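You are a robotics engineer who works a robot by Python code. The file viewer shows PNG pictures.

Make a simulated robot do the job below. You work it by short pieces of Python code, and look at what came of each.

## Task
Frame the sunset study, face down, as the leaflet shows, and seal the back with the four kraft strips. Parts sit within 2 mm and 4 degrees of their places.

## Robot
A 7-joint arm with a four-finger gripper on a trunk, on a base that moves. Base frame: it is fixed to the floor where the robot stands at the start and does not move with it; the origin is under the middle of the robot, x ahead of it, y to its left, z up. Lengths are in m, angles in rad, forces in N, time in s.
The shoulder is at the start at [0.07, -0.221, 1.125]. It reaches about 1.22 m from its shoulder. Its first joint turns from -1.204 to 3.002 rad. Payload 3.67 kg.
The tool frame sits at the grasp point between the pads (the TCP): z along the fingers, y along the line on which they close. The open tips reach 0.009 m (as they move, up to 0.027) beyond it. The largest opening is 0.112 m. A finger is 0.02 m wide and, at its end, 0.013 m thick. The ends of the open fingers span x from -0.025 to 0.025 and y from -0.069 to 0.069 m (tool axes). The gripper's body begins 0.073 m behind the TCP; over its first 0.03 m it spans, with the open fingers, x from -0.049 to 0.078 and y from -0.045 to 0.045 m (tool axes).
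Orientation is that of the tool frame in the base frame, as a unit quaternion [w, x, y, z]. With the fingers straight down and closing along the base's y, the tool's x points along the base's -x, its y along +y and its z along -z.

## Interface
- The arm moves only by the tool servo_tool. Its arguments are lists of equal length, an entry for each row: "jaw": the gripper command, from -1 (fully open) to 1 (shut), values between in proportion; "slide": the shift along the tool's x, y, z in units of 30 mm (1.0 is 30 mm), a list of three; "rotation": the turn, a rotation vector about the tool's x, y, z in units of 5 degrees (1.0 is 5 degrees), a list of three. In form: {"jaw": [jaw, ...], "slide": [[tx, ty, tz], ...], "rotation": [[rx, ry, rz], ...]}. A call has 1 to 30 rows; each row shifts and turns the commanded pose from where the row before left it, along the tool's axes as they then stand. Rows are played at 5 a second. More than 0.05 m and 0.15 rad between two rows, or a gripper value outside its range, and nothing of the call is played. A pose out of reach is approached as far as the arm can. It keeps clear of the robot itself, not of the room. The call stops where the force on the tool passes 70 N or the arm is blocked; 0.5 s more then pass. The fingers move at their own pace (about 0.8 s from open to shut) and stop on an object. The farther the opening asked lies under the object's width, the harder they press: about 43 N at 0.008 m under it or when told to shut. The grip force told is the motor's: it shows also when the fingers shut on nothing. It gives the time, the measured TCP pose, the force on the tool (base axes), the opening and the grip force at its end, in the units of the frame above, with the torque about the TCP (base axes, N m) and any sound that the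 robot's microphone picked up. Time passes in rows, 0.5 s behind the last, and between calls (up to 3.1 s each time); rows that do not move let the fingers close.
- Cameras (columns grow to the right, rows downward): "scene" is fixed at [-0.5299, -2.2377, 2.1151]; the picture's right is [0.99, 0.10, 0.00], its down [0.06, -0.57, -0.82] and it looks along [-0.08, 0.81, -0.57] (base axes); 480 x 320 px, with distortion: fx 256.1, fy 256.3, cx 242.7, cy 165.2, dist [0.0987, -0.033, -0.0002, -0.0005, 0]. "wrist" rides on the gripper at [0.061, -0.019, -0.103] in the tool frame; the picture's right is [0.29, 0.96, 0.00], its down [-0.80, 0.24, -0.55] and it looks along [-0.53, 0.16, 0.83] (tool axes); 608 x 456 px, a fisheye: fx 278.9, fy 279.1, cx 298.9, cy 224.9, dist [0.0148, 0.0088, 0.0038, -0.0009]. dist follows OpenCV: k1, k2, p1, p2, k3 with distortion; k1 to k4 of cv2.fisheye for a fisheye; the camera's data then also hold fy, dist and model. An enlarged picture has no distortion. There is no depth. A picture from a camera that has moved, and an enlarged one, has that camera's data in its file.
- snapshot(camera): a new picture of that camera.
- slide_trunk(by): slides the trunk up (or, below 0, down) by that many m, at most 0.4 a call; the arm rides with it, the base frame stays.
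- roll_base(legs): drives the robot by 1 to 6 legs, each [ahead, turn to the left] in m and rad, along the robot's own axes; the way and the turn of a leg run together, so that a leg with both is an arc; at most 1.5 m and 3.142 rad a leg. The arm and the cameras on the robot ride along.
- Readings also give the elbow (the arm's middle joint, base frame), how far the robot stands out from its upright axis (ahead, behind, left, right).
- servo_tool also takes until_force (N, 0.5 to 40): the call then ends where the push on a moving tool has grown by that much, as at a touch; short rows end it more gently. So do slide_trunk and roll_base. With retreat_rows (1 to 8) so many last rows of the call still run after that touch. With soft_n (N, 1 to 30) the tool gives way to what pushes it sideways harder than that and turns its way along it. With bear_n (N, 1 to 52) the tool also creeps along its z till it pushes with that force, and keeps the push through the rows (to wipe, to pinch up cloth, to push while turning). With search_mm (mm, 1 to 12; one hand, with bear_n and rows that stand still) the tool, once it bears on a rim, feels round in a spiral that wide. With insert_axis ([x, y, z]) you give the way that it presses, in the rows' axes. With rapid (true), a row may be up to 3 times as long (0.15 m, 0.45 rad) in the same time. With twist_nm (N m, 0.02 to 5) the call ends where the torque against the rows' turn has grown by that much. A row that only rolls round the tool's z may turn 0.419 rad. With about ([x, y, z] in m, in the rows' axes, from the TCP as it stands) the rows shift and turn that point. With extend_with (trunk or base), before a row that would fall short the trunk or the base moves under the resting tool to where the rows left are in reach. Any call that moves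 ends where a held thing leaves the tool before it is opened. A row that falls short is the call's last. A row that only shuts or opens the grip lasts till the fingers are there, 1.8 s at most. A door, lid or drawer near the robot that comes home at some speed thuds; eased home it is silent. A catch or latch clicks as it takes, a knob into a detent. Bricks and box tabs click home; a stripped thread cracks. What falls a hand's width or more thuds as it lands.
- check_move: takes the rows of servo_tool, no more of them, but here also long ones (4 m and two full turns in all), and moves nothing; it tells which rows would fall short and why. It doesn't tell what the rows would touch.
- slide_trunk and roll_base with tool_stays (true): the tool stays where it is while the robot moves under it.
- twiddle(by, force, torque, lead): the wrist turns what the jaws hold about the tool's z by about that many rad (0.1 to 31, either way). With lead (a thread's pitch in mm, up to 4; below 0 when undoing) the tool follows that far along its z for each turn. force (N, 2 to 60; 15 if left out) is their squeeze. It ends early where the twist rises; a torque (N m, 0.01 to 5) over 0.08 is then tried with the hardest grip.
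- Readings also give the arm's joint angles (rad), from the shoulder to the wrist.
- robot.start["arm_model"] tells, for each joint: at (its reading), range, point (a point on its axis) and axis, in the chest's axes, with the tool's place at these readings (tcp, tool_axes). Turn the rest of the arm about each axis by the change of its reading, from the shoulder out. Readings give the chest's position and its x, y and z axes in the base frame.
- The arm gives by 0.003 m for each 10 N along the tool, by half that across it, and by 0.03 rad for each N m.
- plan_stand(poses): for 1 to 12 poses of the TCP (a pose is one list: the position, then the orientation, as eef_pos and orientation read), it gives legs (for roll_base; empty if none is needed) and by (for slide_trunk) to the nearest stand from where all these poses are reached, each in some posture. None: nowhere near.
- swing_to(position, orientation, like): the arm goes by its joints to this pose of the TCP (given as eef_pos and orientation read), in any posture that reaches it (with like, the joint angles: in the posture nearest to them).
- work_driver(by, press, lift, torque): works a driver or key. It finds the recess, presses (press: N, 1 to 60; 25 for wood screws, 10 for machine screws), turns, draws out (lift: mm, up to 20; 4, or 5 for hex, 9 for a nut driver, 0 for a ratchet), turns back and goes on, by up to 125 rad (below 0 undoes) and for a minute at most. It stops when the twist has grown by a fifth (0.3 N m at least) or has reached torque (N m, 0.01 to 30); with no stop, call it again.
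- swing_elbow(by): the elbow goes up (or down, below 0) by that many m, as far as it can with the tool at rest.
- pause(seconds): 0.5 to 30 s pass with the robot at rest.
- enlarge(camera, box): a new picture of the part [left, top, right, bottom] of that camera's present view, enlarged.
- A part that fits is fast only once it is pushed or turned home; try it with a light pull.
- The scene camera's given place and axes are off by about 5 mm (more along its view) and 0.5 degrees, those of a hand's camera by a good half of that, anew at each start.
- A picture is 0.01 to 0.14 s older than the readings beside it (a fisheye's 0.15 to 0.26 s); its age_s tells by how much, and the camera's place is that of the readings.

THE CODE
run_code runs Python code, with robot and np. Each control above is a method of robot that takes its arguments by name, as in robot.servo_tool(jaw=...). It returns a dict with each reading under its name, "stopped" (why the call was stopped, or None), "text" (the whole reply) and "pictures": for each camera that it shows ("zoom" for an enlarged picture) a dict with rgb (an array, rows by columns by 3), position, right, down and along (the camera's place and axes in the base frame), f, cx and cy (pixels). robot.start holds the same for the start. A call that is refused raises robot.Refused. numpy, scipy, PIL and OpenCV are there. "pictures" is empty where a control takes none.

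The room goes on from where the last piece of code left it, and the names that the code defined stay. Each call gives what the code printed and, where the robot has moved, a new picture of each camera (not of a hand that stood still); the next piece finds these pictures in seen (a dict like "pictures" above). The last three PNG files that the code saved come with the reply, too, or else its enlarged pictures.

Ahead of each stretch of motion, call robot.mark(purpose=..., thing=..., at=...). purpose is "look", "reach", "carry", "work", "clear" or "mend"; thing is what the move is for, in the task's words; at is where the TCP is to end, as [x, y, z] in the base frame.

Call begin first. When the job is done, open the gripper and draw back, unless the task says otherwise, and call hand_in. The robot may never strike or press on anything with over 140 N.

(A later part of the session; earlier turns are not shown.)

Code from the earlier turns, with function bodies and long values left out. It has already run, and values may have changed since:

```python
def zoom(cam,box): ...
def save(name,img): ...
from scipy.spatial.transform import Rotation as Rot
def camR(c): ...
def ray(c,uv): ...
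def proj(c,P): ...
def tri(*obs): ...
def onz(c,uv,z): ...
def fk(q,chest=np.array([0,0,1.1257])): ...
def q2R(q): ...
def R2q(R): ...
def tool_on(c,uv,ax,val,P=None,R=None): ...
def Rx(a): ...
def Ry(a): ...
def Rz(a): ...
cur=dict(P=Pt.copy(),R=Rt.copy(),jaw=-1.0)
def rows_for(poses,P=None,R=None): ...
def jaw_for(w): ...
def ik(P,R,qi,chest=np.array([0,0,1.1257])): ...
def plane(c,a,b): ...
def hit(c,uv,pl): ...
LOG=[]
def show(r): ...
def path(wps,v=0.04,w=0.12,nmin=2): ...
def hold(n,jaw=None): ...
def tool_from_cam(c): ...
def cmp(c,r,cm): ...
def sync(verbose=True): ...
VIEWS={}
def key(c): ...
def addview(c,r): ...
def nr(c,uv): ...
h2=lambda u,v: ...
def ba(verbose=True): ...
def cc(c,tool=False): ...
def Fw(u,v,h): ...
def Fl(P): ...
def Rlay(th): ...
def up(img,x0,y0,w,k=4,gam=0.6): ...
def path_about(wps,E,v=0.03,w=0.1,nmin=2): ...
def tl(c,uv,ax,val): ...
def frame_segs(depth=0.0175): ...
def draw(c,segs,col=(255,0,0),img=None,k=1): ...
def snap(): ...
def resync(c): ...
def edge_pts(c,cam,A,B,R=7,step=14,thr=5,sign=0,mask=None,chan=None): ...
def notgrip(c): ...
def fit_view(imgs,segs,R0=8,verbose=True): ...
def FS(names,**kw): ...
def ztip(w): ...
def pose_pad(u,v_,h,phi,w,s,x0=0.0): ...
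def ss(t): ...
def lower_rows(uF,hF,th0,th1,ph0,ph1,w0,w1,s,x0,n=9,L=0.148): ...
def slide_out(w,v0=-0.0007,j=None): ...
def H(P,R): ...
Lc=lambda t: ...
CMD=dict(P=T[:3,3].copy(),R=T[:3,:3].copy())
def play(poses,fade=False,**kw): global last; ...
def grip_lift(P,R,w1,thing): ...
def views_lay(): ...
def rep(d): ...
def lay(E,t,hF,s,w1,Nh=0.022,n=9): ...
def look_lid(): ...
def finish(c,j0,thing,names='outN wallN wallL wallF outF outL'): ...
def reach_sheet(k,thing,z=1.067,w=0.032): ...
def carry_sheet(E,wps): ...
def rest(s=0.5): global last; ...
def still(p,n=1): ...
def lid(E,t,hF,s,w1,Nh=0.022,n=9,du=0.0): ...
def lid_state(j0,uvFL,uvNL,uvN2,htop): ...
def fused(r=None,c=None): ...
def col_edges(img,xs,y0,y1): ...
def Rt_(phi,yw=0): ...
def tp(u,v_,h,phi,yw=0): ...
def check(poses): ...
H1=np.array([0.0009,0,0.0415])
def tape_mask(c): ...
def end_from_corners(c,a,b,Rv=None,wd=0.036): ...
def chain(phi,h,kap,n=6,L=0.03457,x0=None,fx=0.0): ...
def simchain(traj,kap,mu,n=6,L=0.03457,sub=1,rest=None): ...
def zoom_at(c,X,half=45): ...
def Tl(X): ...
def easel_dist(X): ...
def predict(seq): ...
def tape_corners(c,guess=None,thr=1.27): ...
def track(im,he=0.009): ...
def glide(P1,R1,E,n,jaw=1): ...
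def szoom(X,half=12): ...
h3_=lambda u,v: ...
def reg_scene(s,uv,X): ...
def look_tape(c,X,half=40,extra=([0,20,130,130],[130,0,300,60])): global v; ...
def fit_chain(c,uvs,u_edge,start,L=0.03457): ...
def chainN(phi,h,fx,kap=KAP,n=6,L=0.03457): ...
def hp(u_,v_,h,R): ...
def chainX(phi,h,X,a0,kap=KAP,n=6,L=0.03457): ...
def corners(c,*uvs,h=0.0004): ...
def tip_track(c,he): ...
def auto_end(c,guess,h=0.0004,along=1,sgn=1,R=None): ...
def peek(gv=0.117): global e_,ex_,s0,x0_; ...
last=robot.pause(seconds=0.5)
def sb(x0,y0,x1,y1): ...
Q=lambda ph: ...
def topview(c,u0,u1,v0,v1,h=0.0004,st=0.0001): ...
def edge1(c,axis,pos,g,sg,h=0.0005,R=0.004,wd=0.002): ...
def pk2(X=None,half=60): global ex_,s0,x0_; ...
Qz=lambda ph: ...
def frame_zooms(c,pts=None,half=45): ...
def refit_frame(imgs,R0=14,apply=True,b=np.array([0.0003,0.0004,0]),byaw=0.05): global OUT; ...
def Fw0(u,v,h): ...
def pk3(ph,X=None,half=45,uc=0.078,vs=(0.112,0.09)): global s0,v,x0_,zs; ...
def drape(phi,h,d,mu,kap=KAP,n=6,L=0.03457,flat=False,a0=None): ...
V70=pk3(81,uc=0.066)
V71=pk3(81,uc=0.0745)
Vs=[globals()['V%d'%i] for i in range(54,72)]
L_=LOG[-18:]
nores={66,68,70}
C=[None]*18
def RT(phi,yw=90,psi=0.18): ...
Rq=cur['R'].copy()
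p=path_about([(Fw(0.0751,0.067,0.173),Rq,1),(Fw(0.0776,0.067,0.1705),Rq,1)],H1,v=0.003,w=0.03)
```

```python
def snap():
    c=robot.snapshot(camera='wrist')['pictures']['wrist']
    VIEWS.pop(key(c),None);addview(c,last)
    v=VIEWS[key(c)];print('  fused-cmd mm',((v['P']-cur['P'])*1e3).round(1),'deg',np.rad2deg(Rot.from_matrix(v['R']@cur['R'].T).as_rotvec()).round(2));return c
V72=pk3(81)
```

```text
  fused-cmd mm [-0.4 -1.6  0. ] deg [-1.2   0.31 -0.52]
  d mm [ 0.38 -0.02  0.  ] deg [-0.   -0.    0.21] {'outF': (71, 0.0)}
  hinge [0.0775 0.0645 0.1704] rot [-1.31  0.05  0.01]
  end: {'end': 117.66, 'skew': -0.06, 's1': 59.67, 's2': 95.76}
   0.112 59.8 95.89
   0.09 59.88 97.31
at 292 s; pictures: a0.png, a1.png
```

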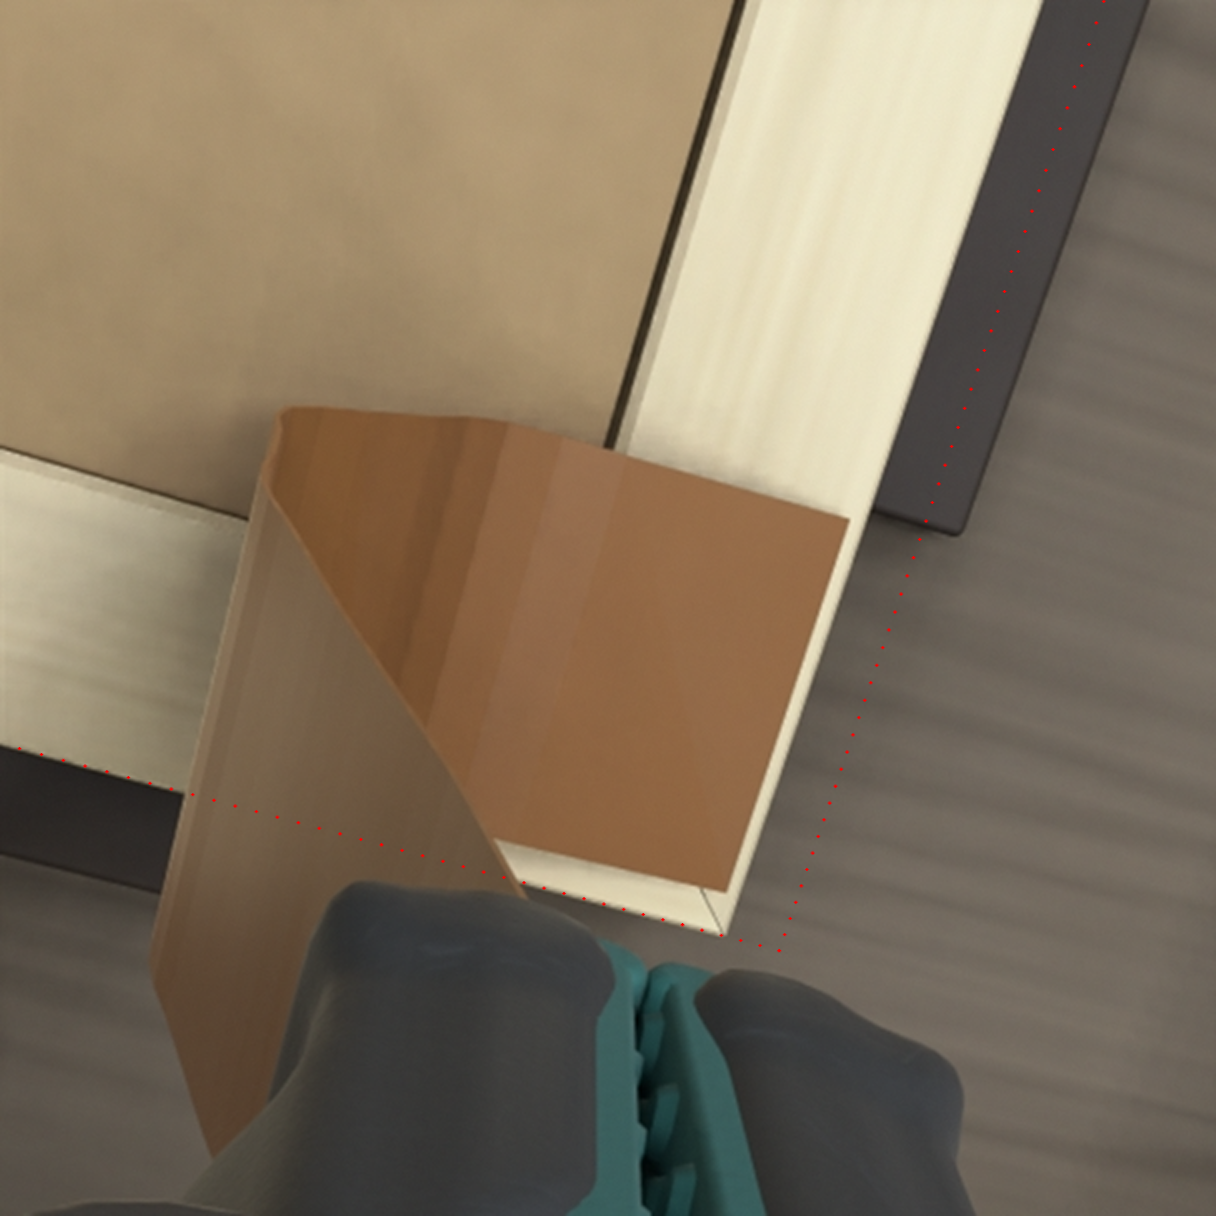

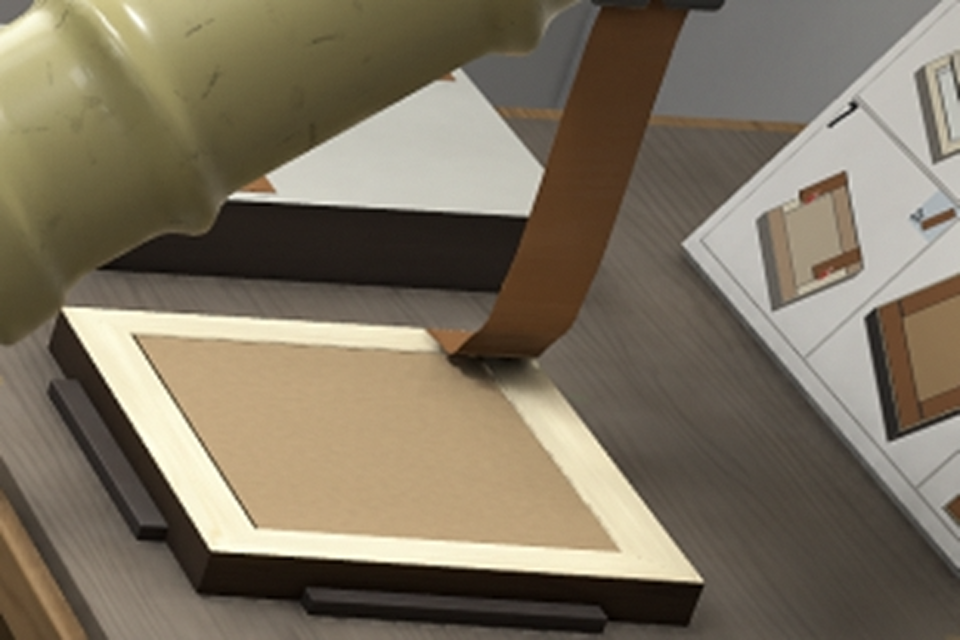

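```python
import types
used=set()
for n_,f_ in list(globals().items()):
    if isinstance(f_,types.FunctionType) and f_.__globals__ is globals():
        st_=[f_.__code__]
        while st_:
            co=st_.pop();used|={x for x in co.co_names if x in globals() and not callable(globals()[x]) and not isinstance(globals()[x],types.ModuleType)};st_+=[c_ for c_ in co.co_consts if isinstance(c_,types.CodeType)]
print(sorted(used))
ta=np.array(robot.start['arm_model']['tool_axes'])
for cand in (ta.T,ta):
    uu,ss,vt_=np.linalg.svd(cand);R0=uu@vt_
    e_=Rot.from_matrix(np.array(last['chest axes']).T@fk(np.array(last['joint angles']))[1]@q2R(last['orientation']).T).magnitude();print(e_)
    if e_<0.02: break
V72=pk3(81)
```

```text
['AX', 'CMD', 'CT', 'EXV', 'FR', 'FR0', 'GR', 'H1', 'HE', 'I3', 'LOG', 'OBS', 'OUT', 'PADS', 'PT', 'PTS', 'Pt', 'R0', 'RA', 'RCT', 'RG', 'Rt', 'S', 'T', 'T0', 'TIP', 'VIEWS', 'Z3', 'c_', 'cur', 'e_', 'ex_', 'fs2', 'l', 'last', 'q0', 'r_', 'rng', 'robot', 's0', 't', 'ts', 'v', 'x', 'x0_', 'zf', 'zs']
0.0015246345836963516
  fused-cmd mm [-0.4 -1.6  0. ] deg [-0.03  0.07 -0.12]
  d mm [ 0.01  1.4  -1.22] deg [ 0.01 -0.03  0.11] {'outL': (31, -0.02), 'outF': (58, -0.0), 'outR': (68, 0.01)}
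  hinge [0.0772 0.0667 0.1693] rot [-0.14 -0.22  0.31]
  end: {'end': 123.33, 'skew': 0.3, 's1': 59.63, 's2': 95.72}
   0.112 59.91 96.05
   0.09 60.41 92.47
at 292 s; pictures: a0.png, a1.png
```

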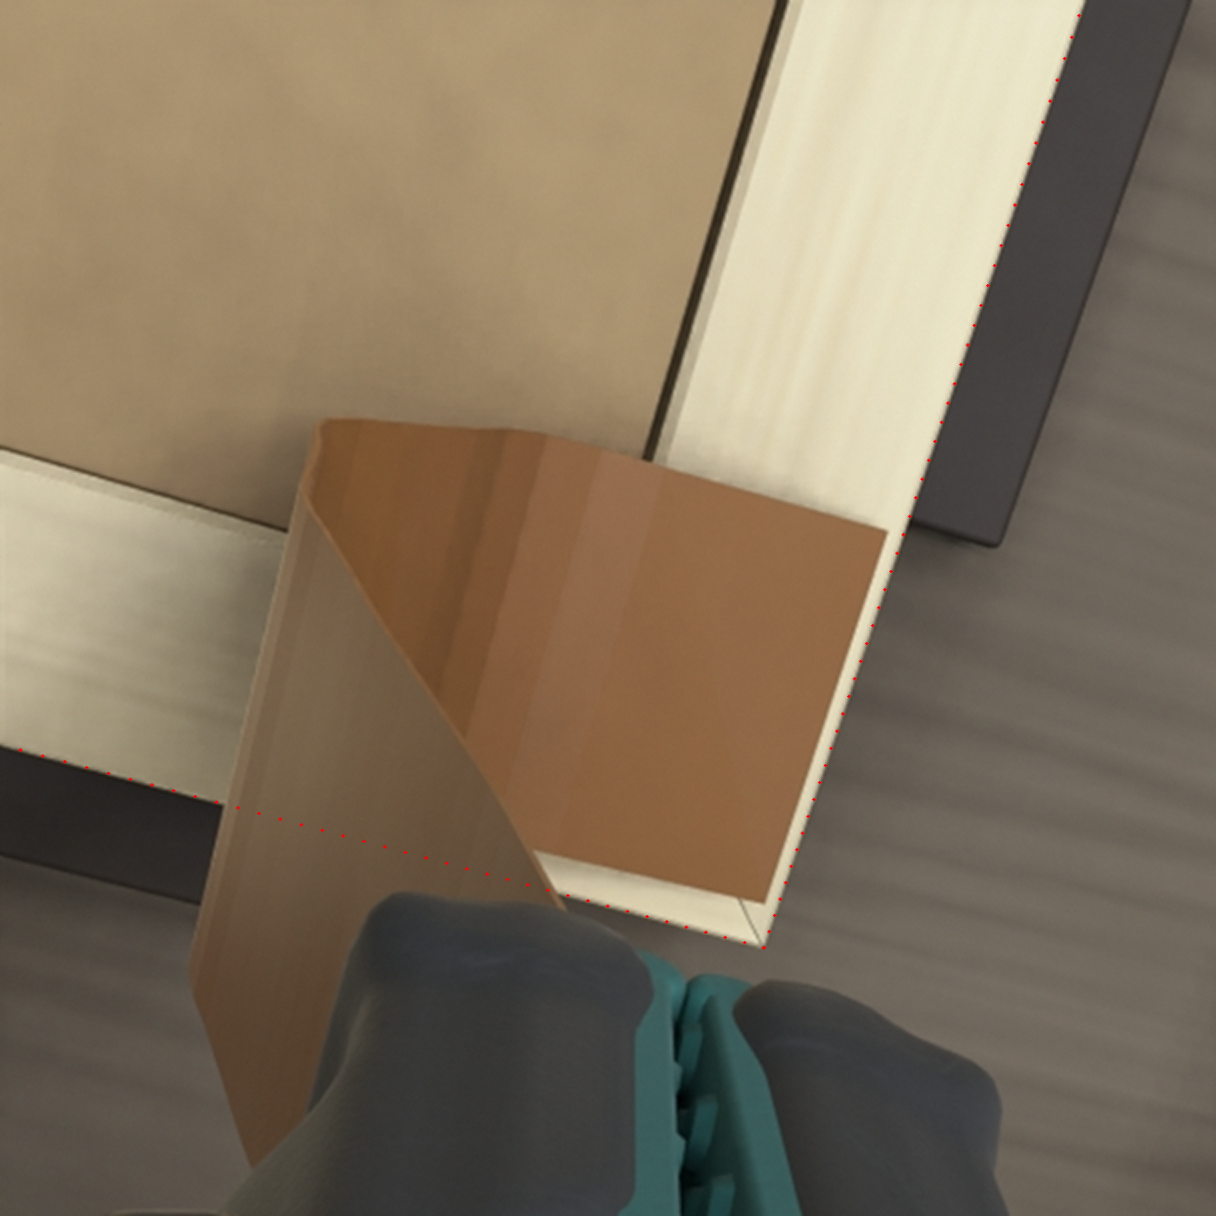

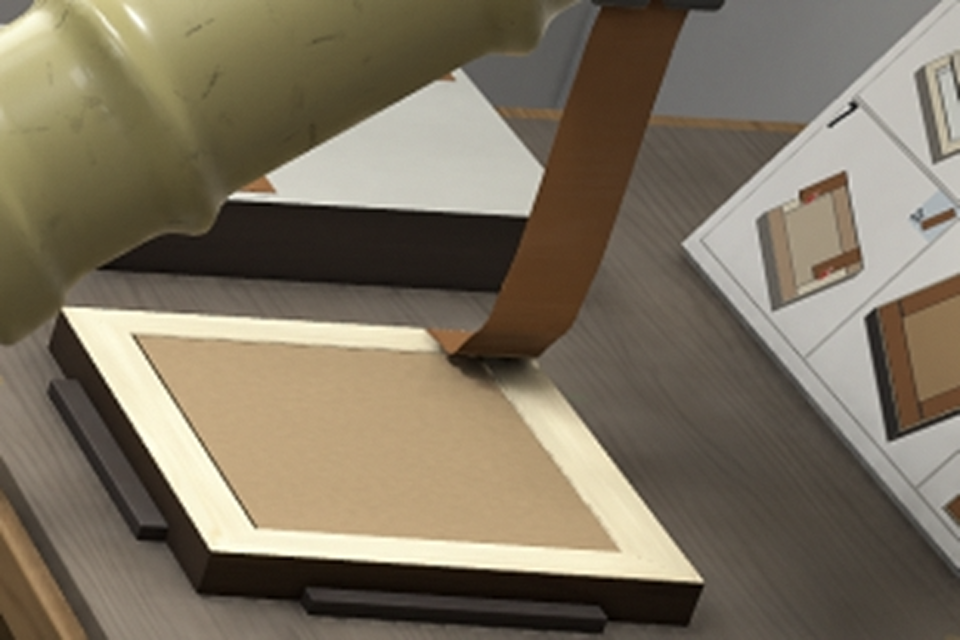

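```python
resync(V72)
p=path_about([(Fw(0.0775,0.0445,0.167),RT(78),1)],H1,v=0.003,w=0.02)
play(still(p,3))
V73=pk3(78)
```

```text
t 294.4 pos [0.7914, 0.3509, 1.1409] err mm [-1.2 -0.9  0. ] rot err deg [ 0.29  0.38 -0.18] F [-0.1, 0.1, 0.0] T [0.0, -0.02, -0.01] open 0.0004 grip 36.7 stopped None
   q [2.443, 0.651, 0.675, 1.562, 2.311, 1.162, -1.843] elbow [0.6195, -0.1391, 1.4348] chest [-0.0004, -0.0007, 1.124]
    {'mean force': [-0.35, 0.07, -0.01], "joints allow a turn about the tool's z of": [5.236, -1.222]}
  fused-cmd mm [-1.1 -0.4 -0.9] deg [ 0.08  0.34 -0.25]
  d mm [ 0.61 -0.06 -0.11] deg [-0.01 -0.02  0.07] {'outL': (55, 0.01), 'outF': (54, -0.0), 'outR': (67, 0.0)}
  hinge [0.0769 0.0441 0.166 ] rot [ 0.07  0.32 -0.19]
  end: {'end': 124.16, 'skew': -0.34, 's1': 58.3, 's2': 94.34}
   0.112 58.59 94.75
   0.09 59.2 95.84
at 294 s; pictures: scene, wrist, a0.png, a1.png
```

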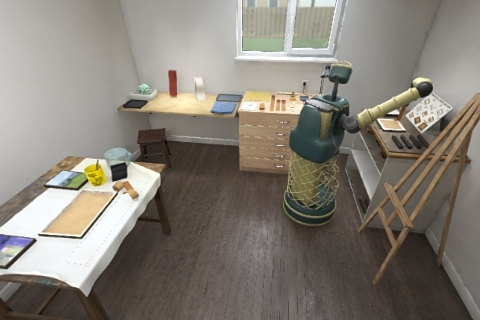

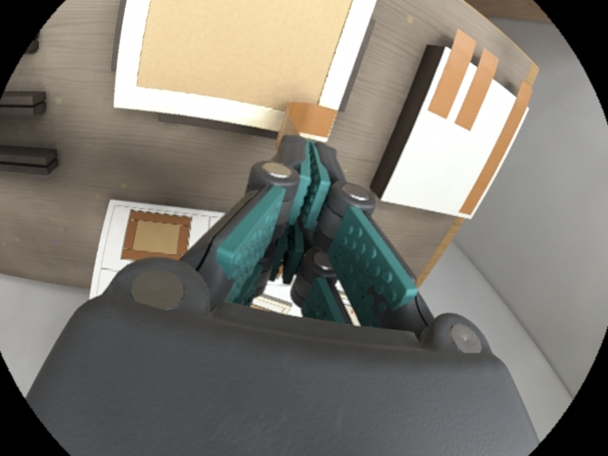

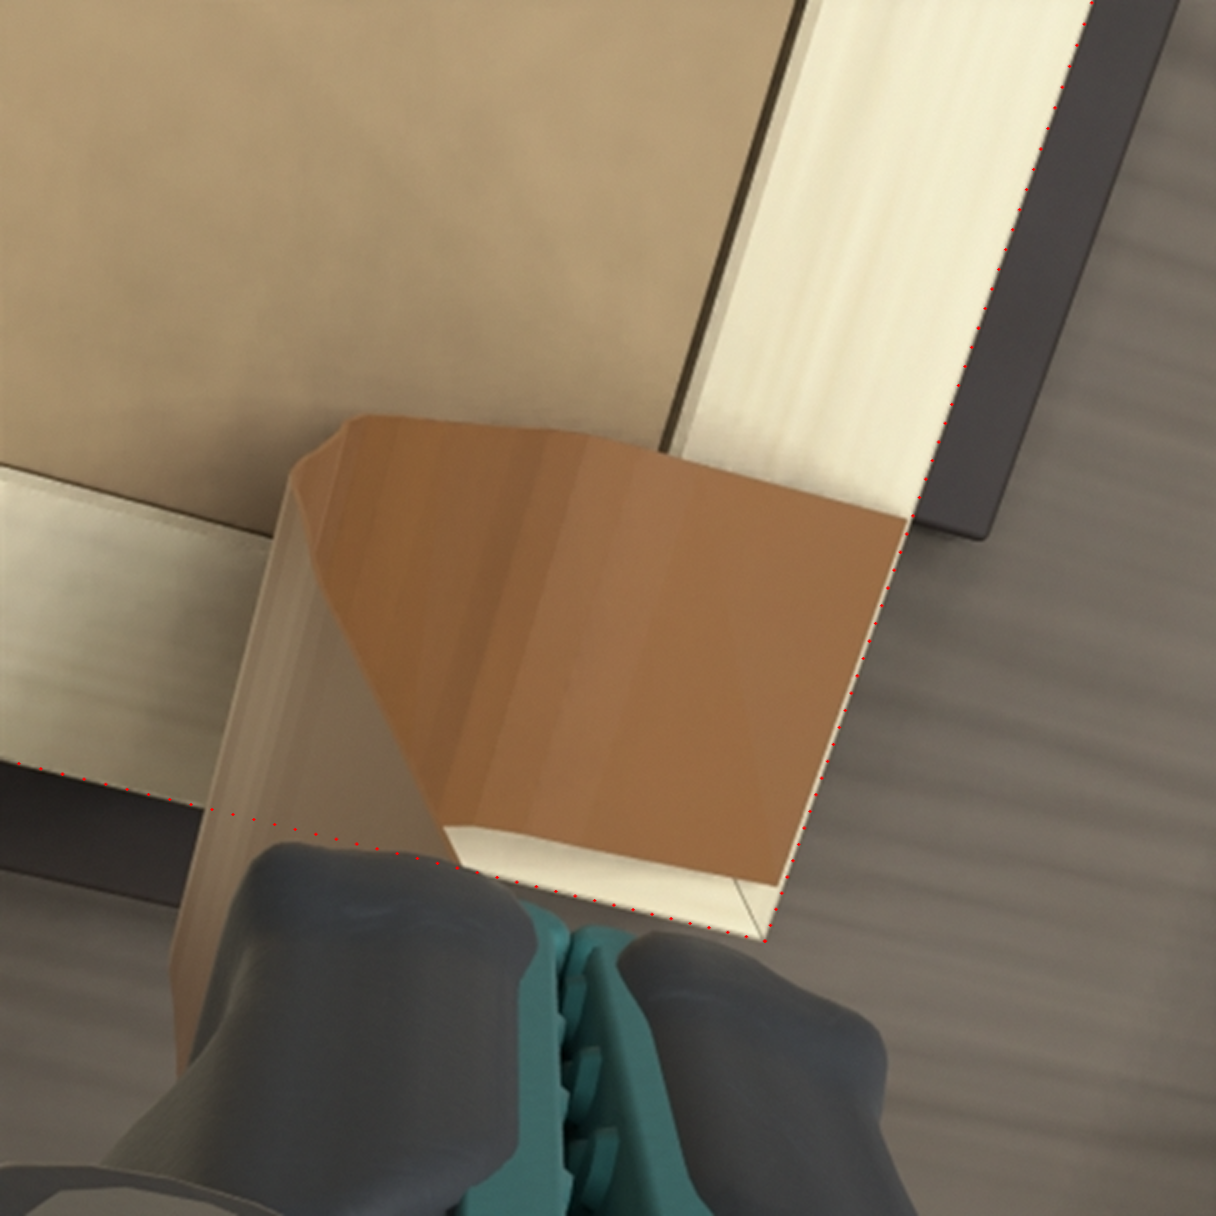

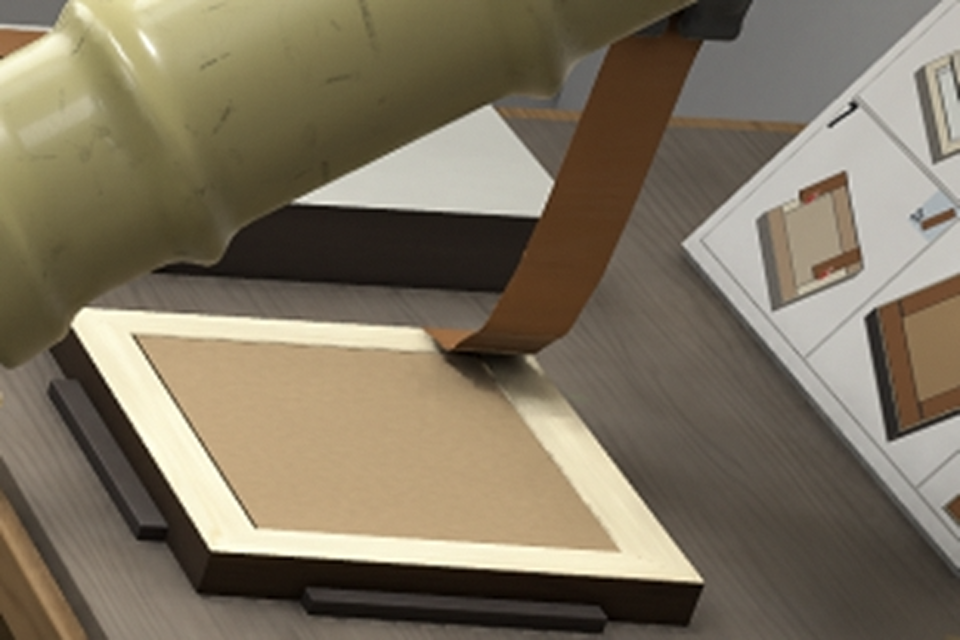

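```python
resync(V73)
p=path_about([(Fw(0.0776,0.0398,0.166),RT(77),1)],H1,v=0.002,w=0.02)
play(still(p,3))
V74=pk3(77)
```

```text
t 295.9 pos [0.7939, 0.3462, 1.1404] err mm [ 1.4 -0.2  0.7] rot err deg [ 0.21 -0.03 -0.35] F [-0.2, 0.4, 0.9] T [0.0, -0.02, 0.05] open 0.0004 grip 36.9 stopped None
   q [2.452, 0.668, 0.674, 1.578, 2.3, 1.147, -1.841] elbow [0.6199, -0.1487, 1.4336] chest [-0.0003, -0.0009, 1.124]
    {'mean force': [-0.01, -0.23, -0.21], "joints allow a turn about the tool's z of": [5.236, -1.222]}
  fused-cmd mm [ 1.5 -0.1  1.1] deg [ 0.13  0.01 -0.31]
  d mm [-1.1   0.51 -0.89] deg [ 0.   -0.05  0.13] {'outL': (65, 0.0), 'outF': (85, 0.0), 'outR': (62, 0.01)}
  hinge [0.078  0.0403 0.1663] rot [ 0.13 -0.04 -0.18]
  end: {'end': 122.74, 'skew': -0.27, 's1': 60.47, 's2': 96.56}
   0.112 60.77 97.0
   0.09 61.32 98.14
at 296 s; pictures: scene, wrist, a0.png, a1.png
```

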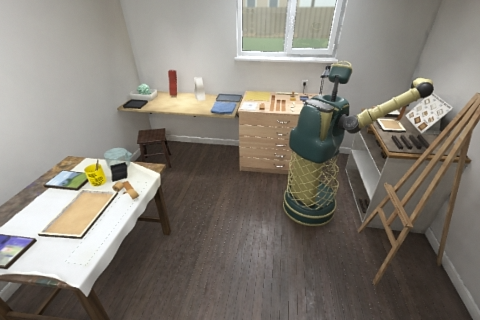

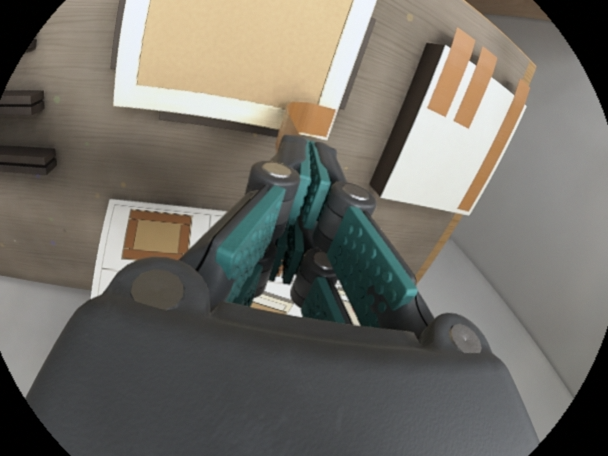

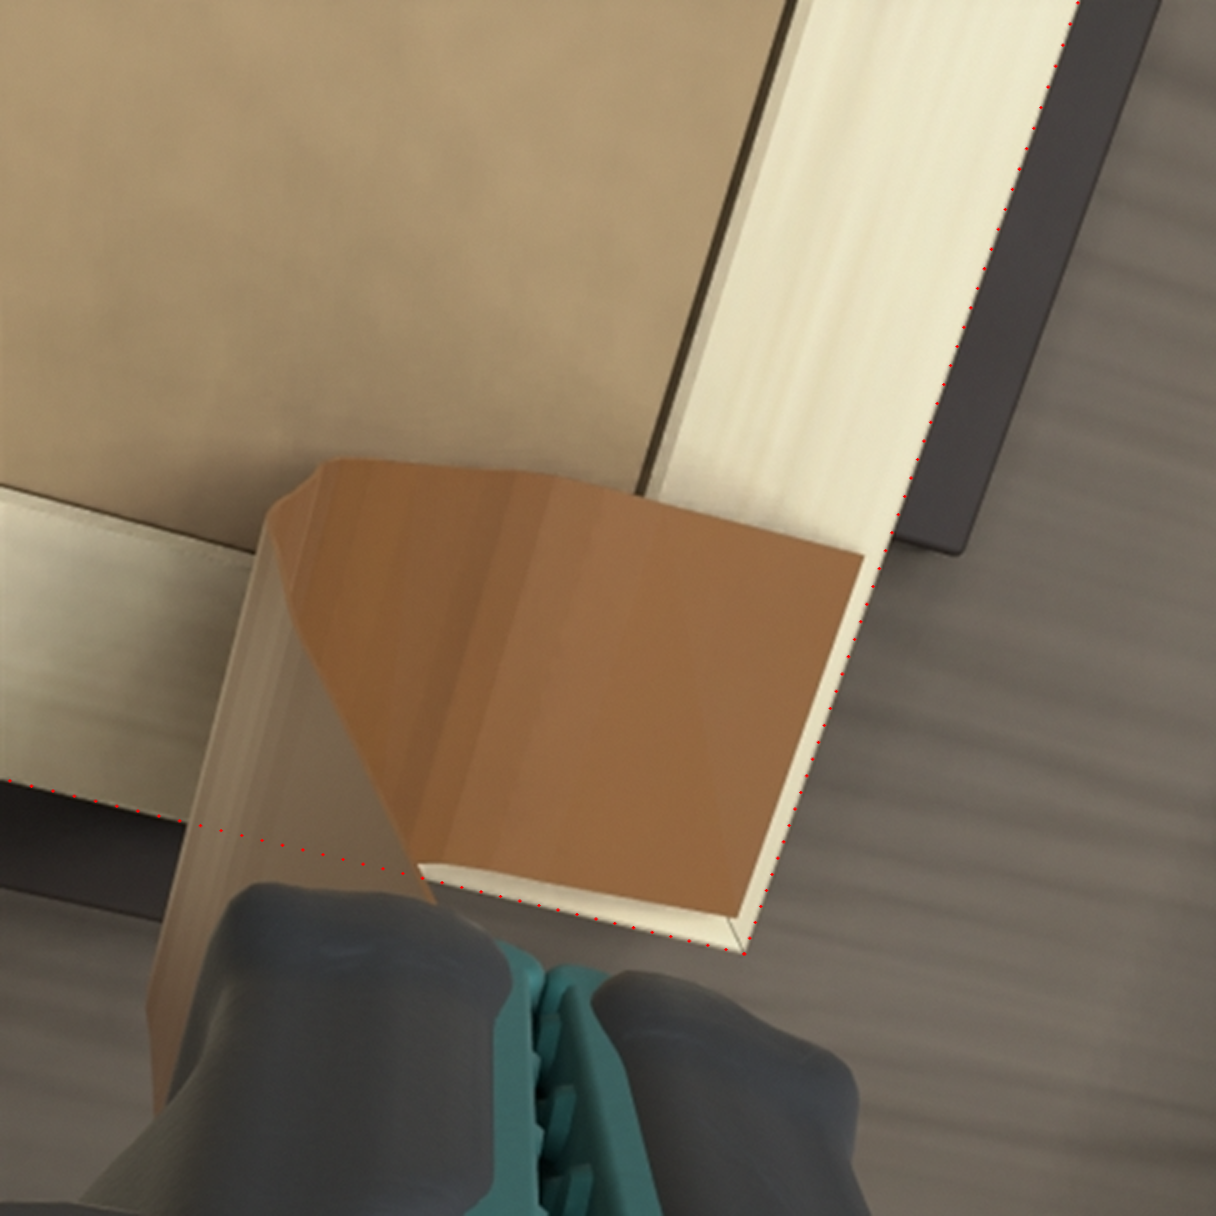

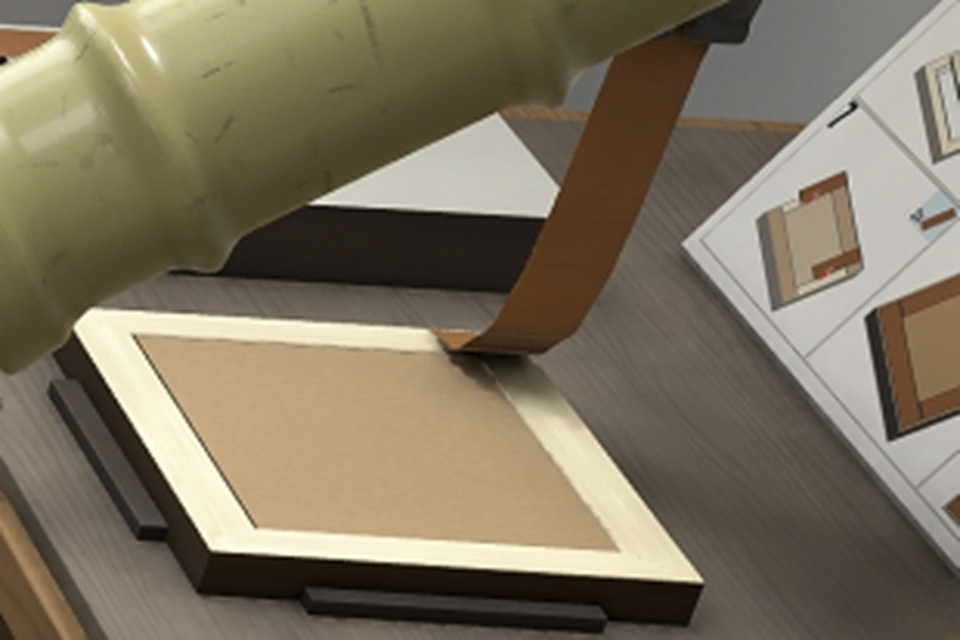

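```python
resync(V74)
p=path_about([(Fw(0.0775,0.0358,0.166),Rz(-0.08)@RT(76),1)],H1,v=0.002,w=0.02)
play(still(p,3))
V75=pk3(76)
```

```text
t 297.5 pos [0.7922, 0.3419, 1.1406] err mm [0.1 0.2 1. ] rot err deg [ 0.12 -0.27  0.05] F [-0.5, -0.7, 0.2] T [0.01, 0.02, 0.0] open 0.0004 grip 37.1 stopped None
   q [2.459, 0.684, 0.674, 1.595, 2.292, 1.131, -1.843] elbow [0.6209, -0.1533, 1.4296] chest [-0.0004, -0.0011, 1.124]
    {'mean force': [-0.1, 0.21, -0.03], "joints allow a turn about the tool's z of": [5.236, -1.222]}
  fused-cmd mm [ 0.1 -0.3  1. ] deg [ 0.03 -0.21  0.09]
  d mm [-0.71  1.35 -0.58] deg [-0.01 -0.02  0.16] {'outL': (70, 0.0), 'outF': (79, 0.02), 'outR': (68, 0.03)}
  hinge [0.077  0.0368 0.1664] rot [ 0.03 -0.23  0.17]
  end: {'end': 120.26, 'skew': 0.18, 's1': 59.54, 's2': 95.66}
   0.112 59.82 96.04
   0.09 60.36 97.17
at 298 s; pictures: scene, wrist, a0.png, a1.png
```

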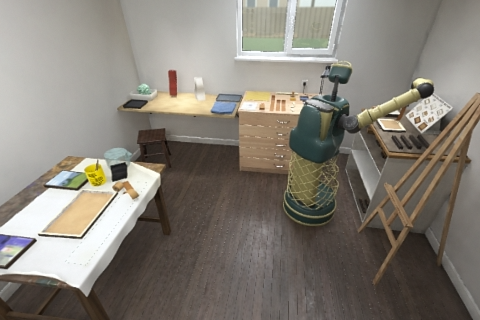

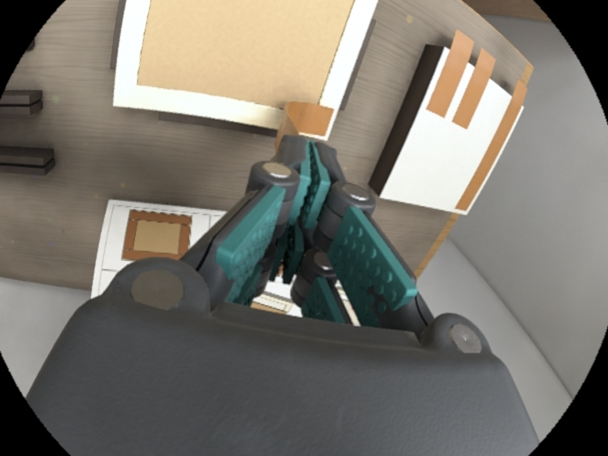

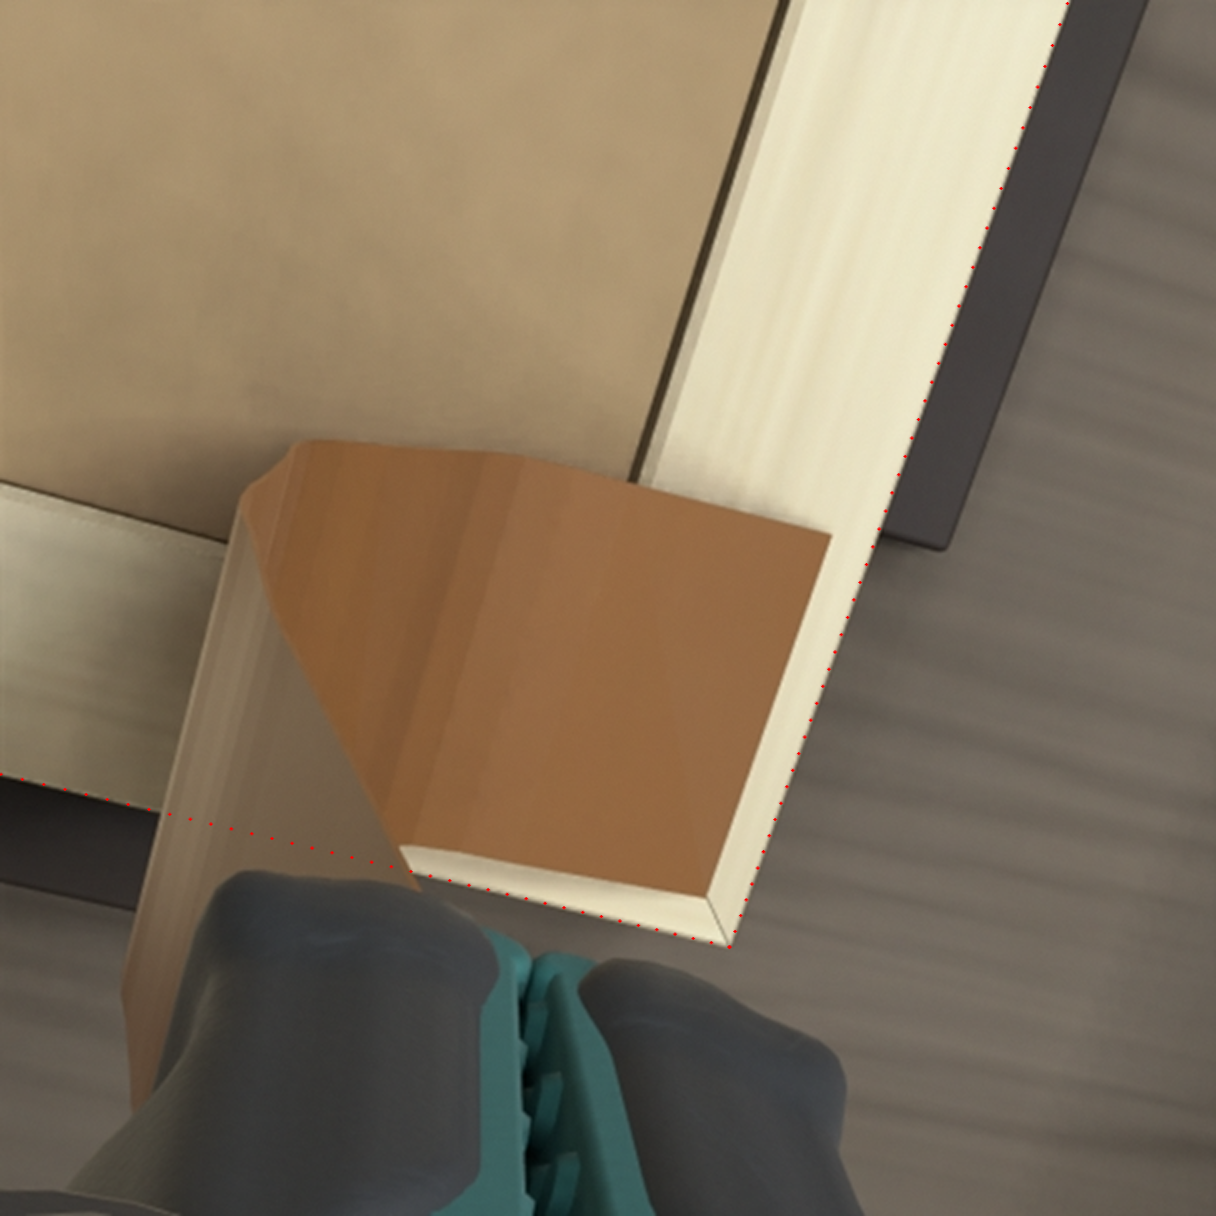

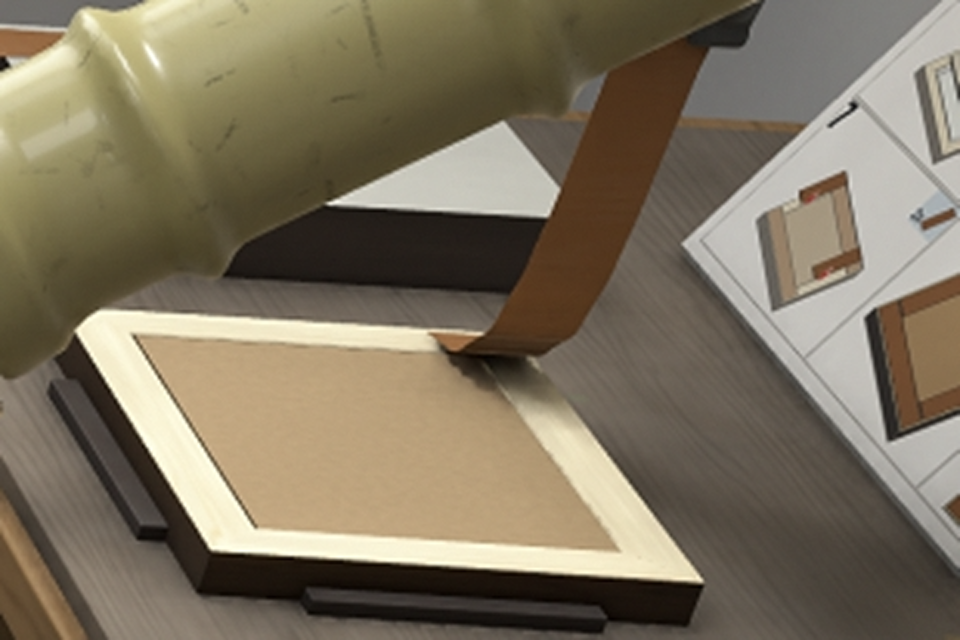

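```python
resync(V75);Rq=cur['R'].copy()
p=path_about([(Fw(0.0770,0.0368,0.158),Rq,1)],H1,v=0.003,w=0.02)
play(still(p,3))
V76=pk3(76)
```

```text
t 299.2 pos [0.7912, 0.3402, 1.1334] err mm [-0.3 -2.5  1.8] rot err deg [ 0.1  -0.04 -0.2 ] F [0.1, -1.1, 0.8] T [0.01, -0.01, 0.02] open 0.0004 grip 37.5 stopped None
   q [2.456, 0.689, 0.67, 1.606, 2.285, 1.121, -1.838] elbow [0.6201, -0.1594, 1.4278] chest [-0.0003, -0.0008, 1.124]
    {'mean force': [0.17, -0.04, -0.15], "joints allow a turn about the tool's z of": [5.236, -1.222]}
  fused-cmd mm [-0.9 -2.4  2.1] deg [ 0.06 -0.01 -0.2 ]
  d mm [ 0.56  0.54 -1.  ] deg [-0.   -0.03  0.18] {'outL': (52, -0.0), 'outF': (49, 0.02), 'outR': (57, 0.02)}
  hinge [0.0768 0.035  0.1591] rot [ 0.08 -0.27  0.14]
  end: {'end': 119.24, 'skew': 0.15, 's1': 59.49, 's2': 95.57}
   0.112 59.6 95.66
   0.09 59.61 95.96
at 299 s; pictures: scene, wrist, a0.png, a1.png
```

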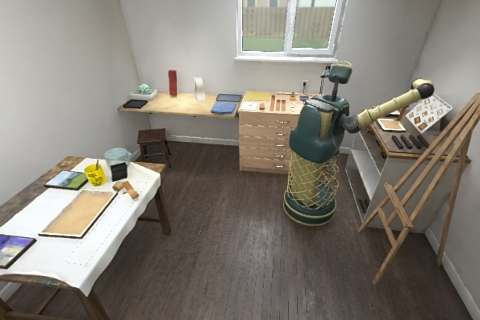

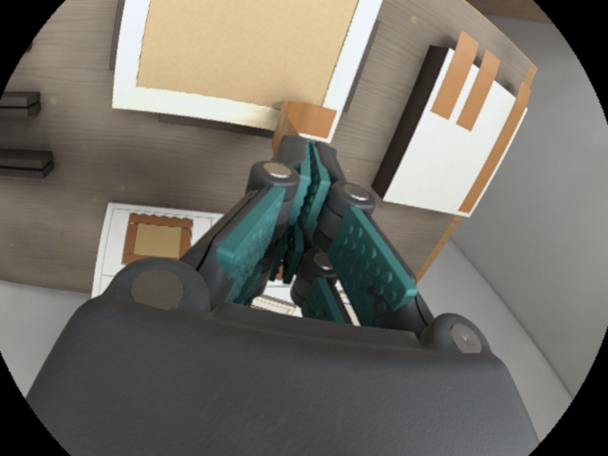

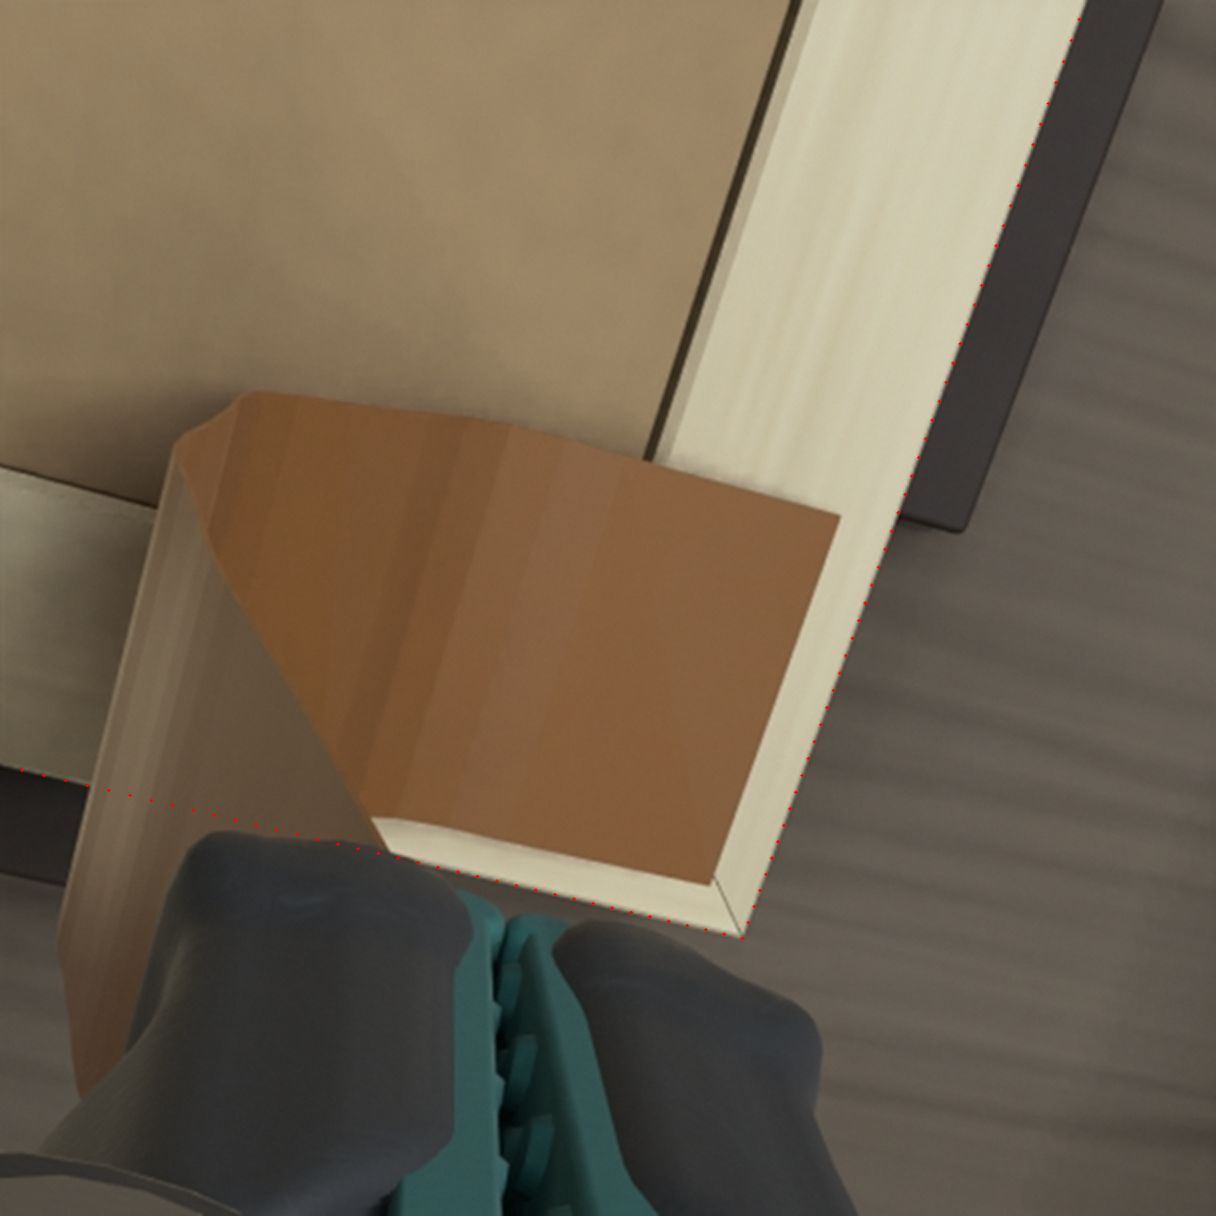

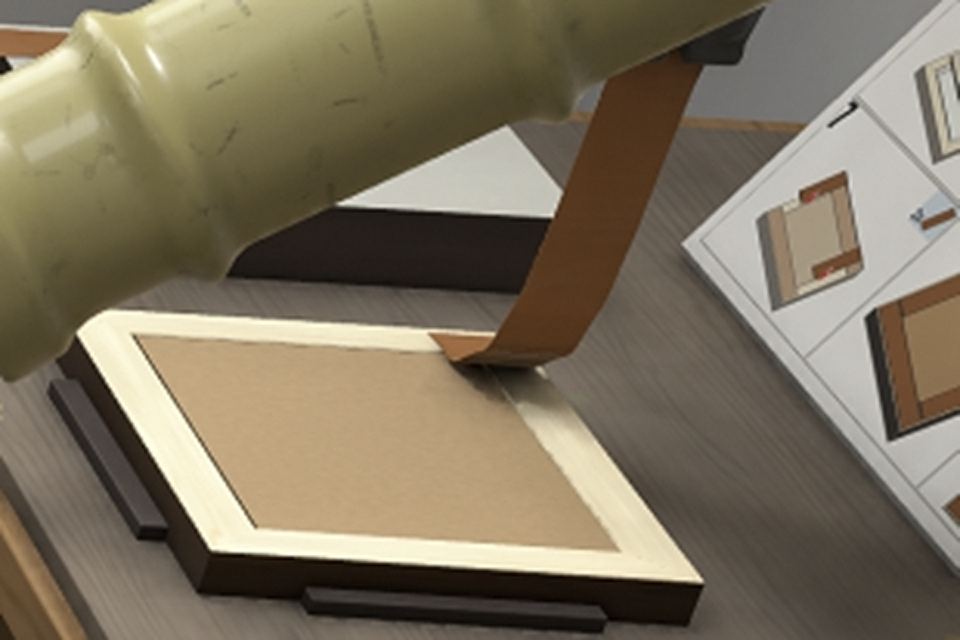

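```python
resync(V76);Rq=cur['R'].copy()
p=path_about([(Fw(0.0768,0.054,0.1645),Rq,1),(Fw(0.0773,0.058,0.165),Rq,1)],H1,v=0.004,w=0.02)
play(still(p,3))
V77=pk3(76)
```

```text
t 301.5 pos [0.7931, 0.3639, 1.1372] err mm [ 0.2  0.  -1.4] rot err deg [ 0.05  0.11 -0.16] F [0.0, 0.5, 0.3] T [0.0, 0.03, 0.0] open 0.0004 grip 37.3 stopped None
   q [2.433, 0.644, 0.681, 1.555, 2.314, 1.124, -1.85] elbow [0.6224, -0.1345, 1.4332] chest [0.0017, 0.0005, 1.1244]
    {'mean force': [0.15, 0.15, -0.33], "joints allow a turn about the tool's z of": [5.236, -1.222]}
  fused-cmd mm [ 0.7  0.4 -0.3] deg [-0.04  0.17 -0.09]
  d mm [-0.03  0.56 -0.65] deg [ 0.02 -0.08  0.11] {'outN': (12, -0.17), 'outL': (40, 0.01), 'outF': (67, 0.11), 'outR': (68, -0.01)}
  hinge [0.0779 0.059  0.1641] rot [ 0.05 -0.19  0.16]
  end: {'end': 120.08, 'skew': 0.14, 's1': 60.45, 's2': 96.51}
   0.112 60.53 96.51
   0.09 60.3 92.37
at 302 s; pictures: scene, wrist, a0.png, a1.png
```

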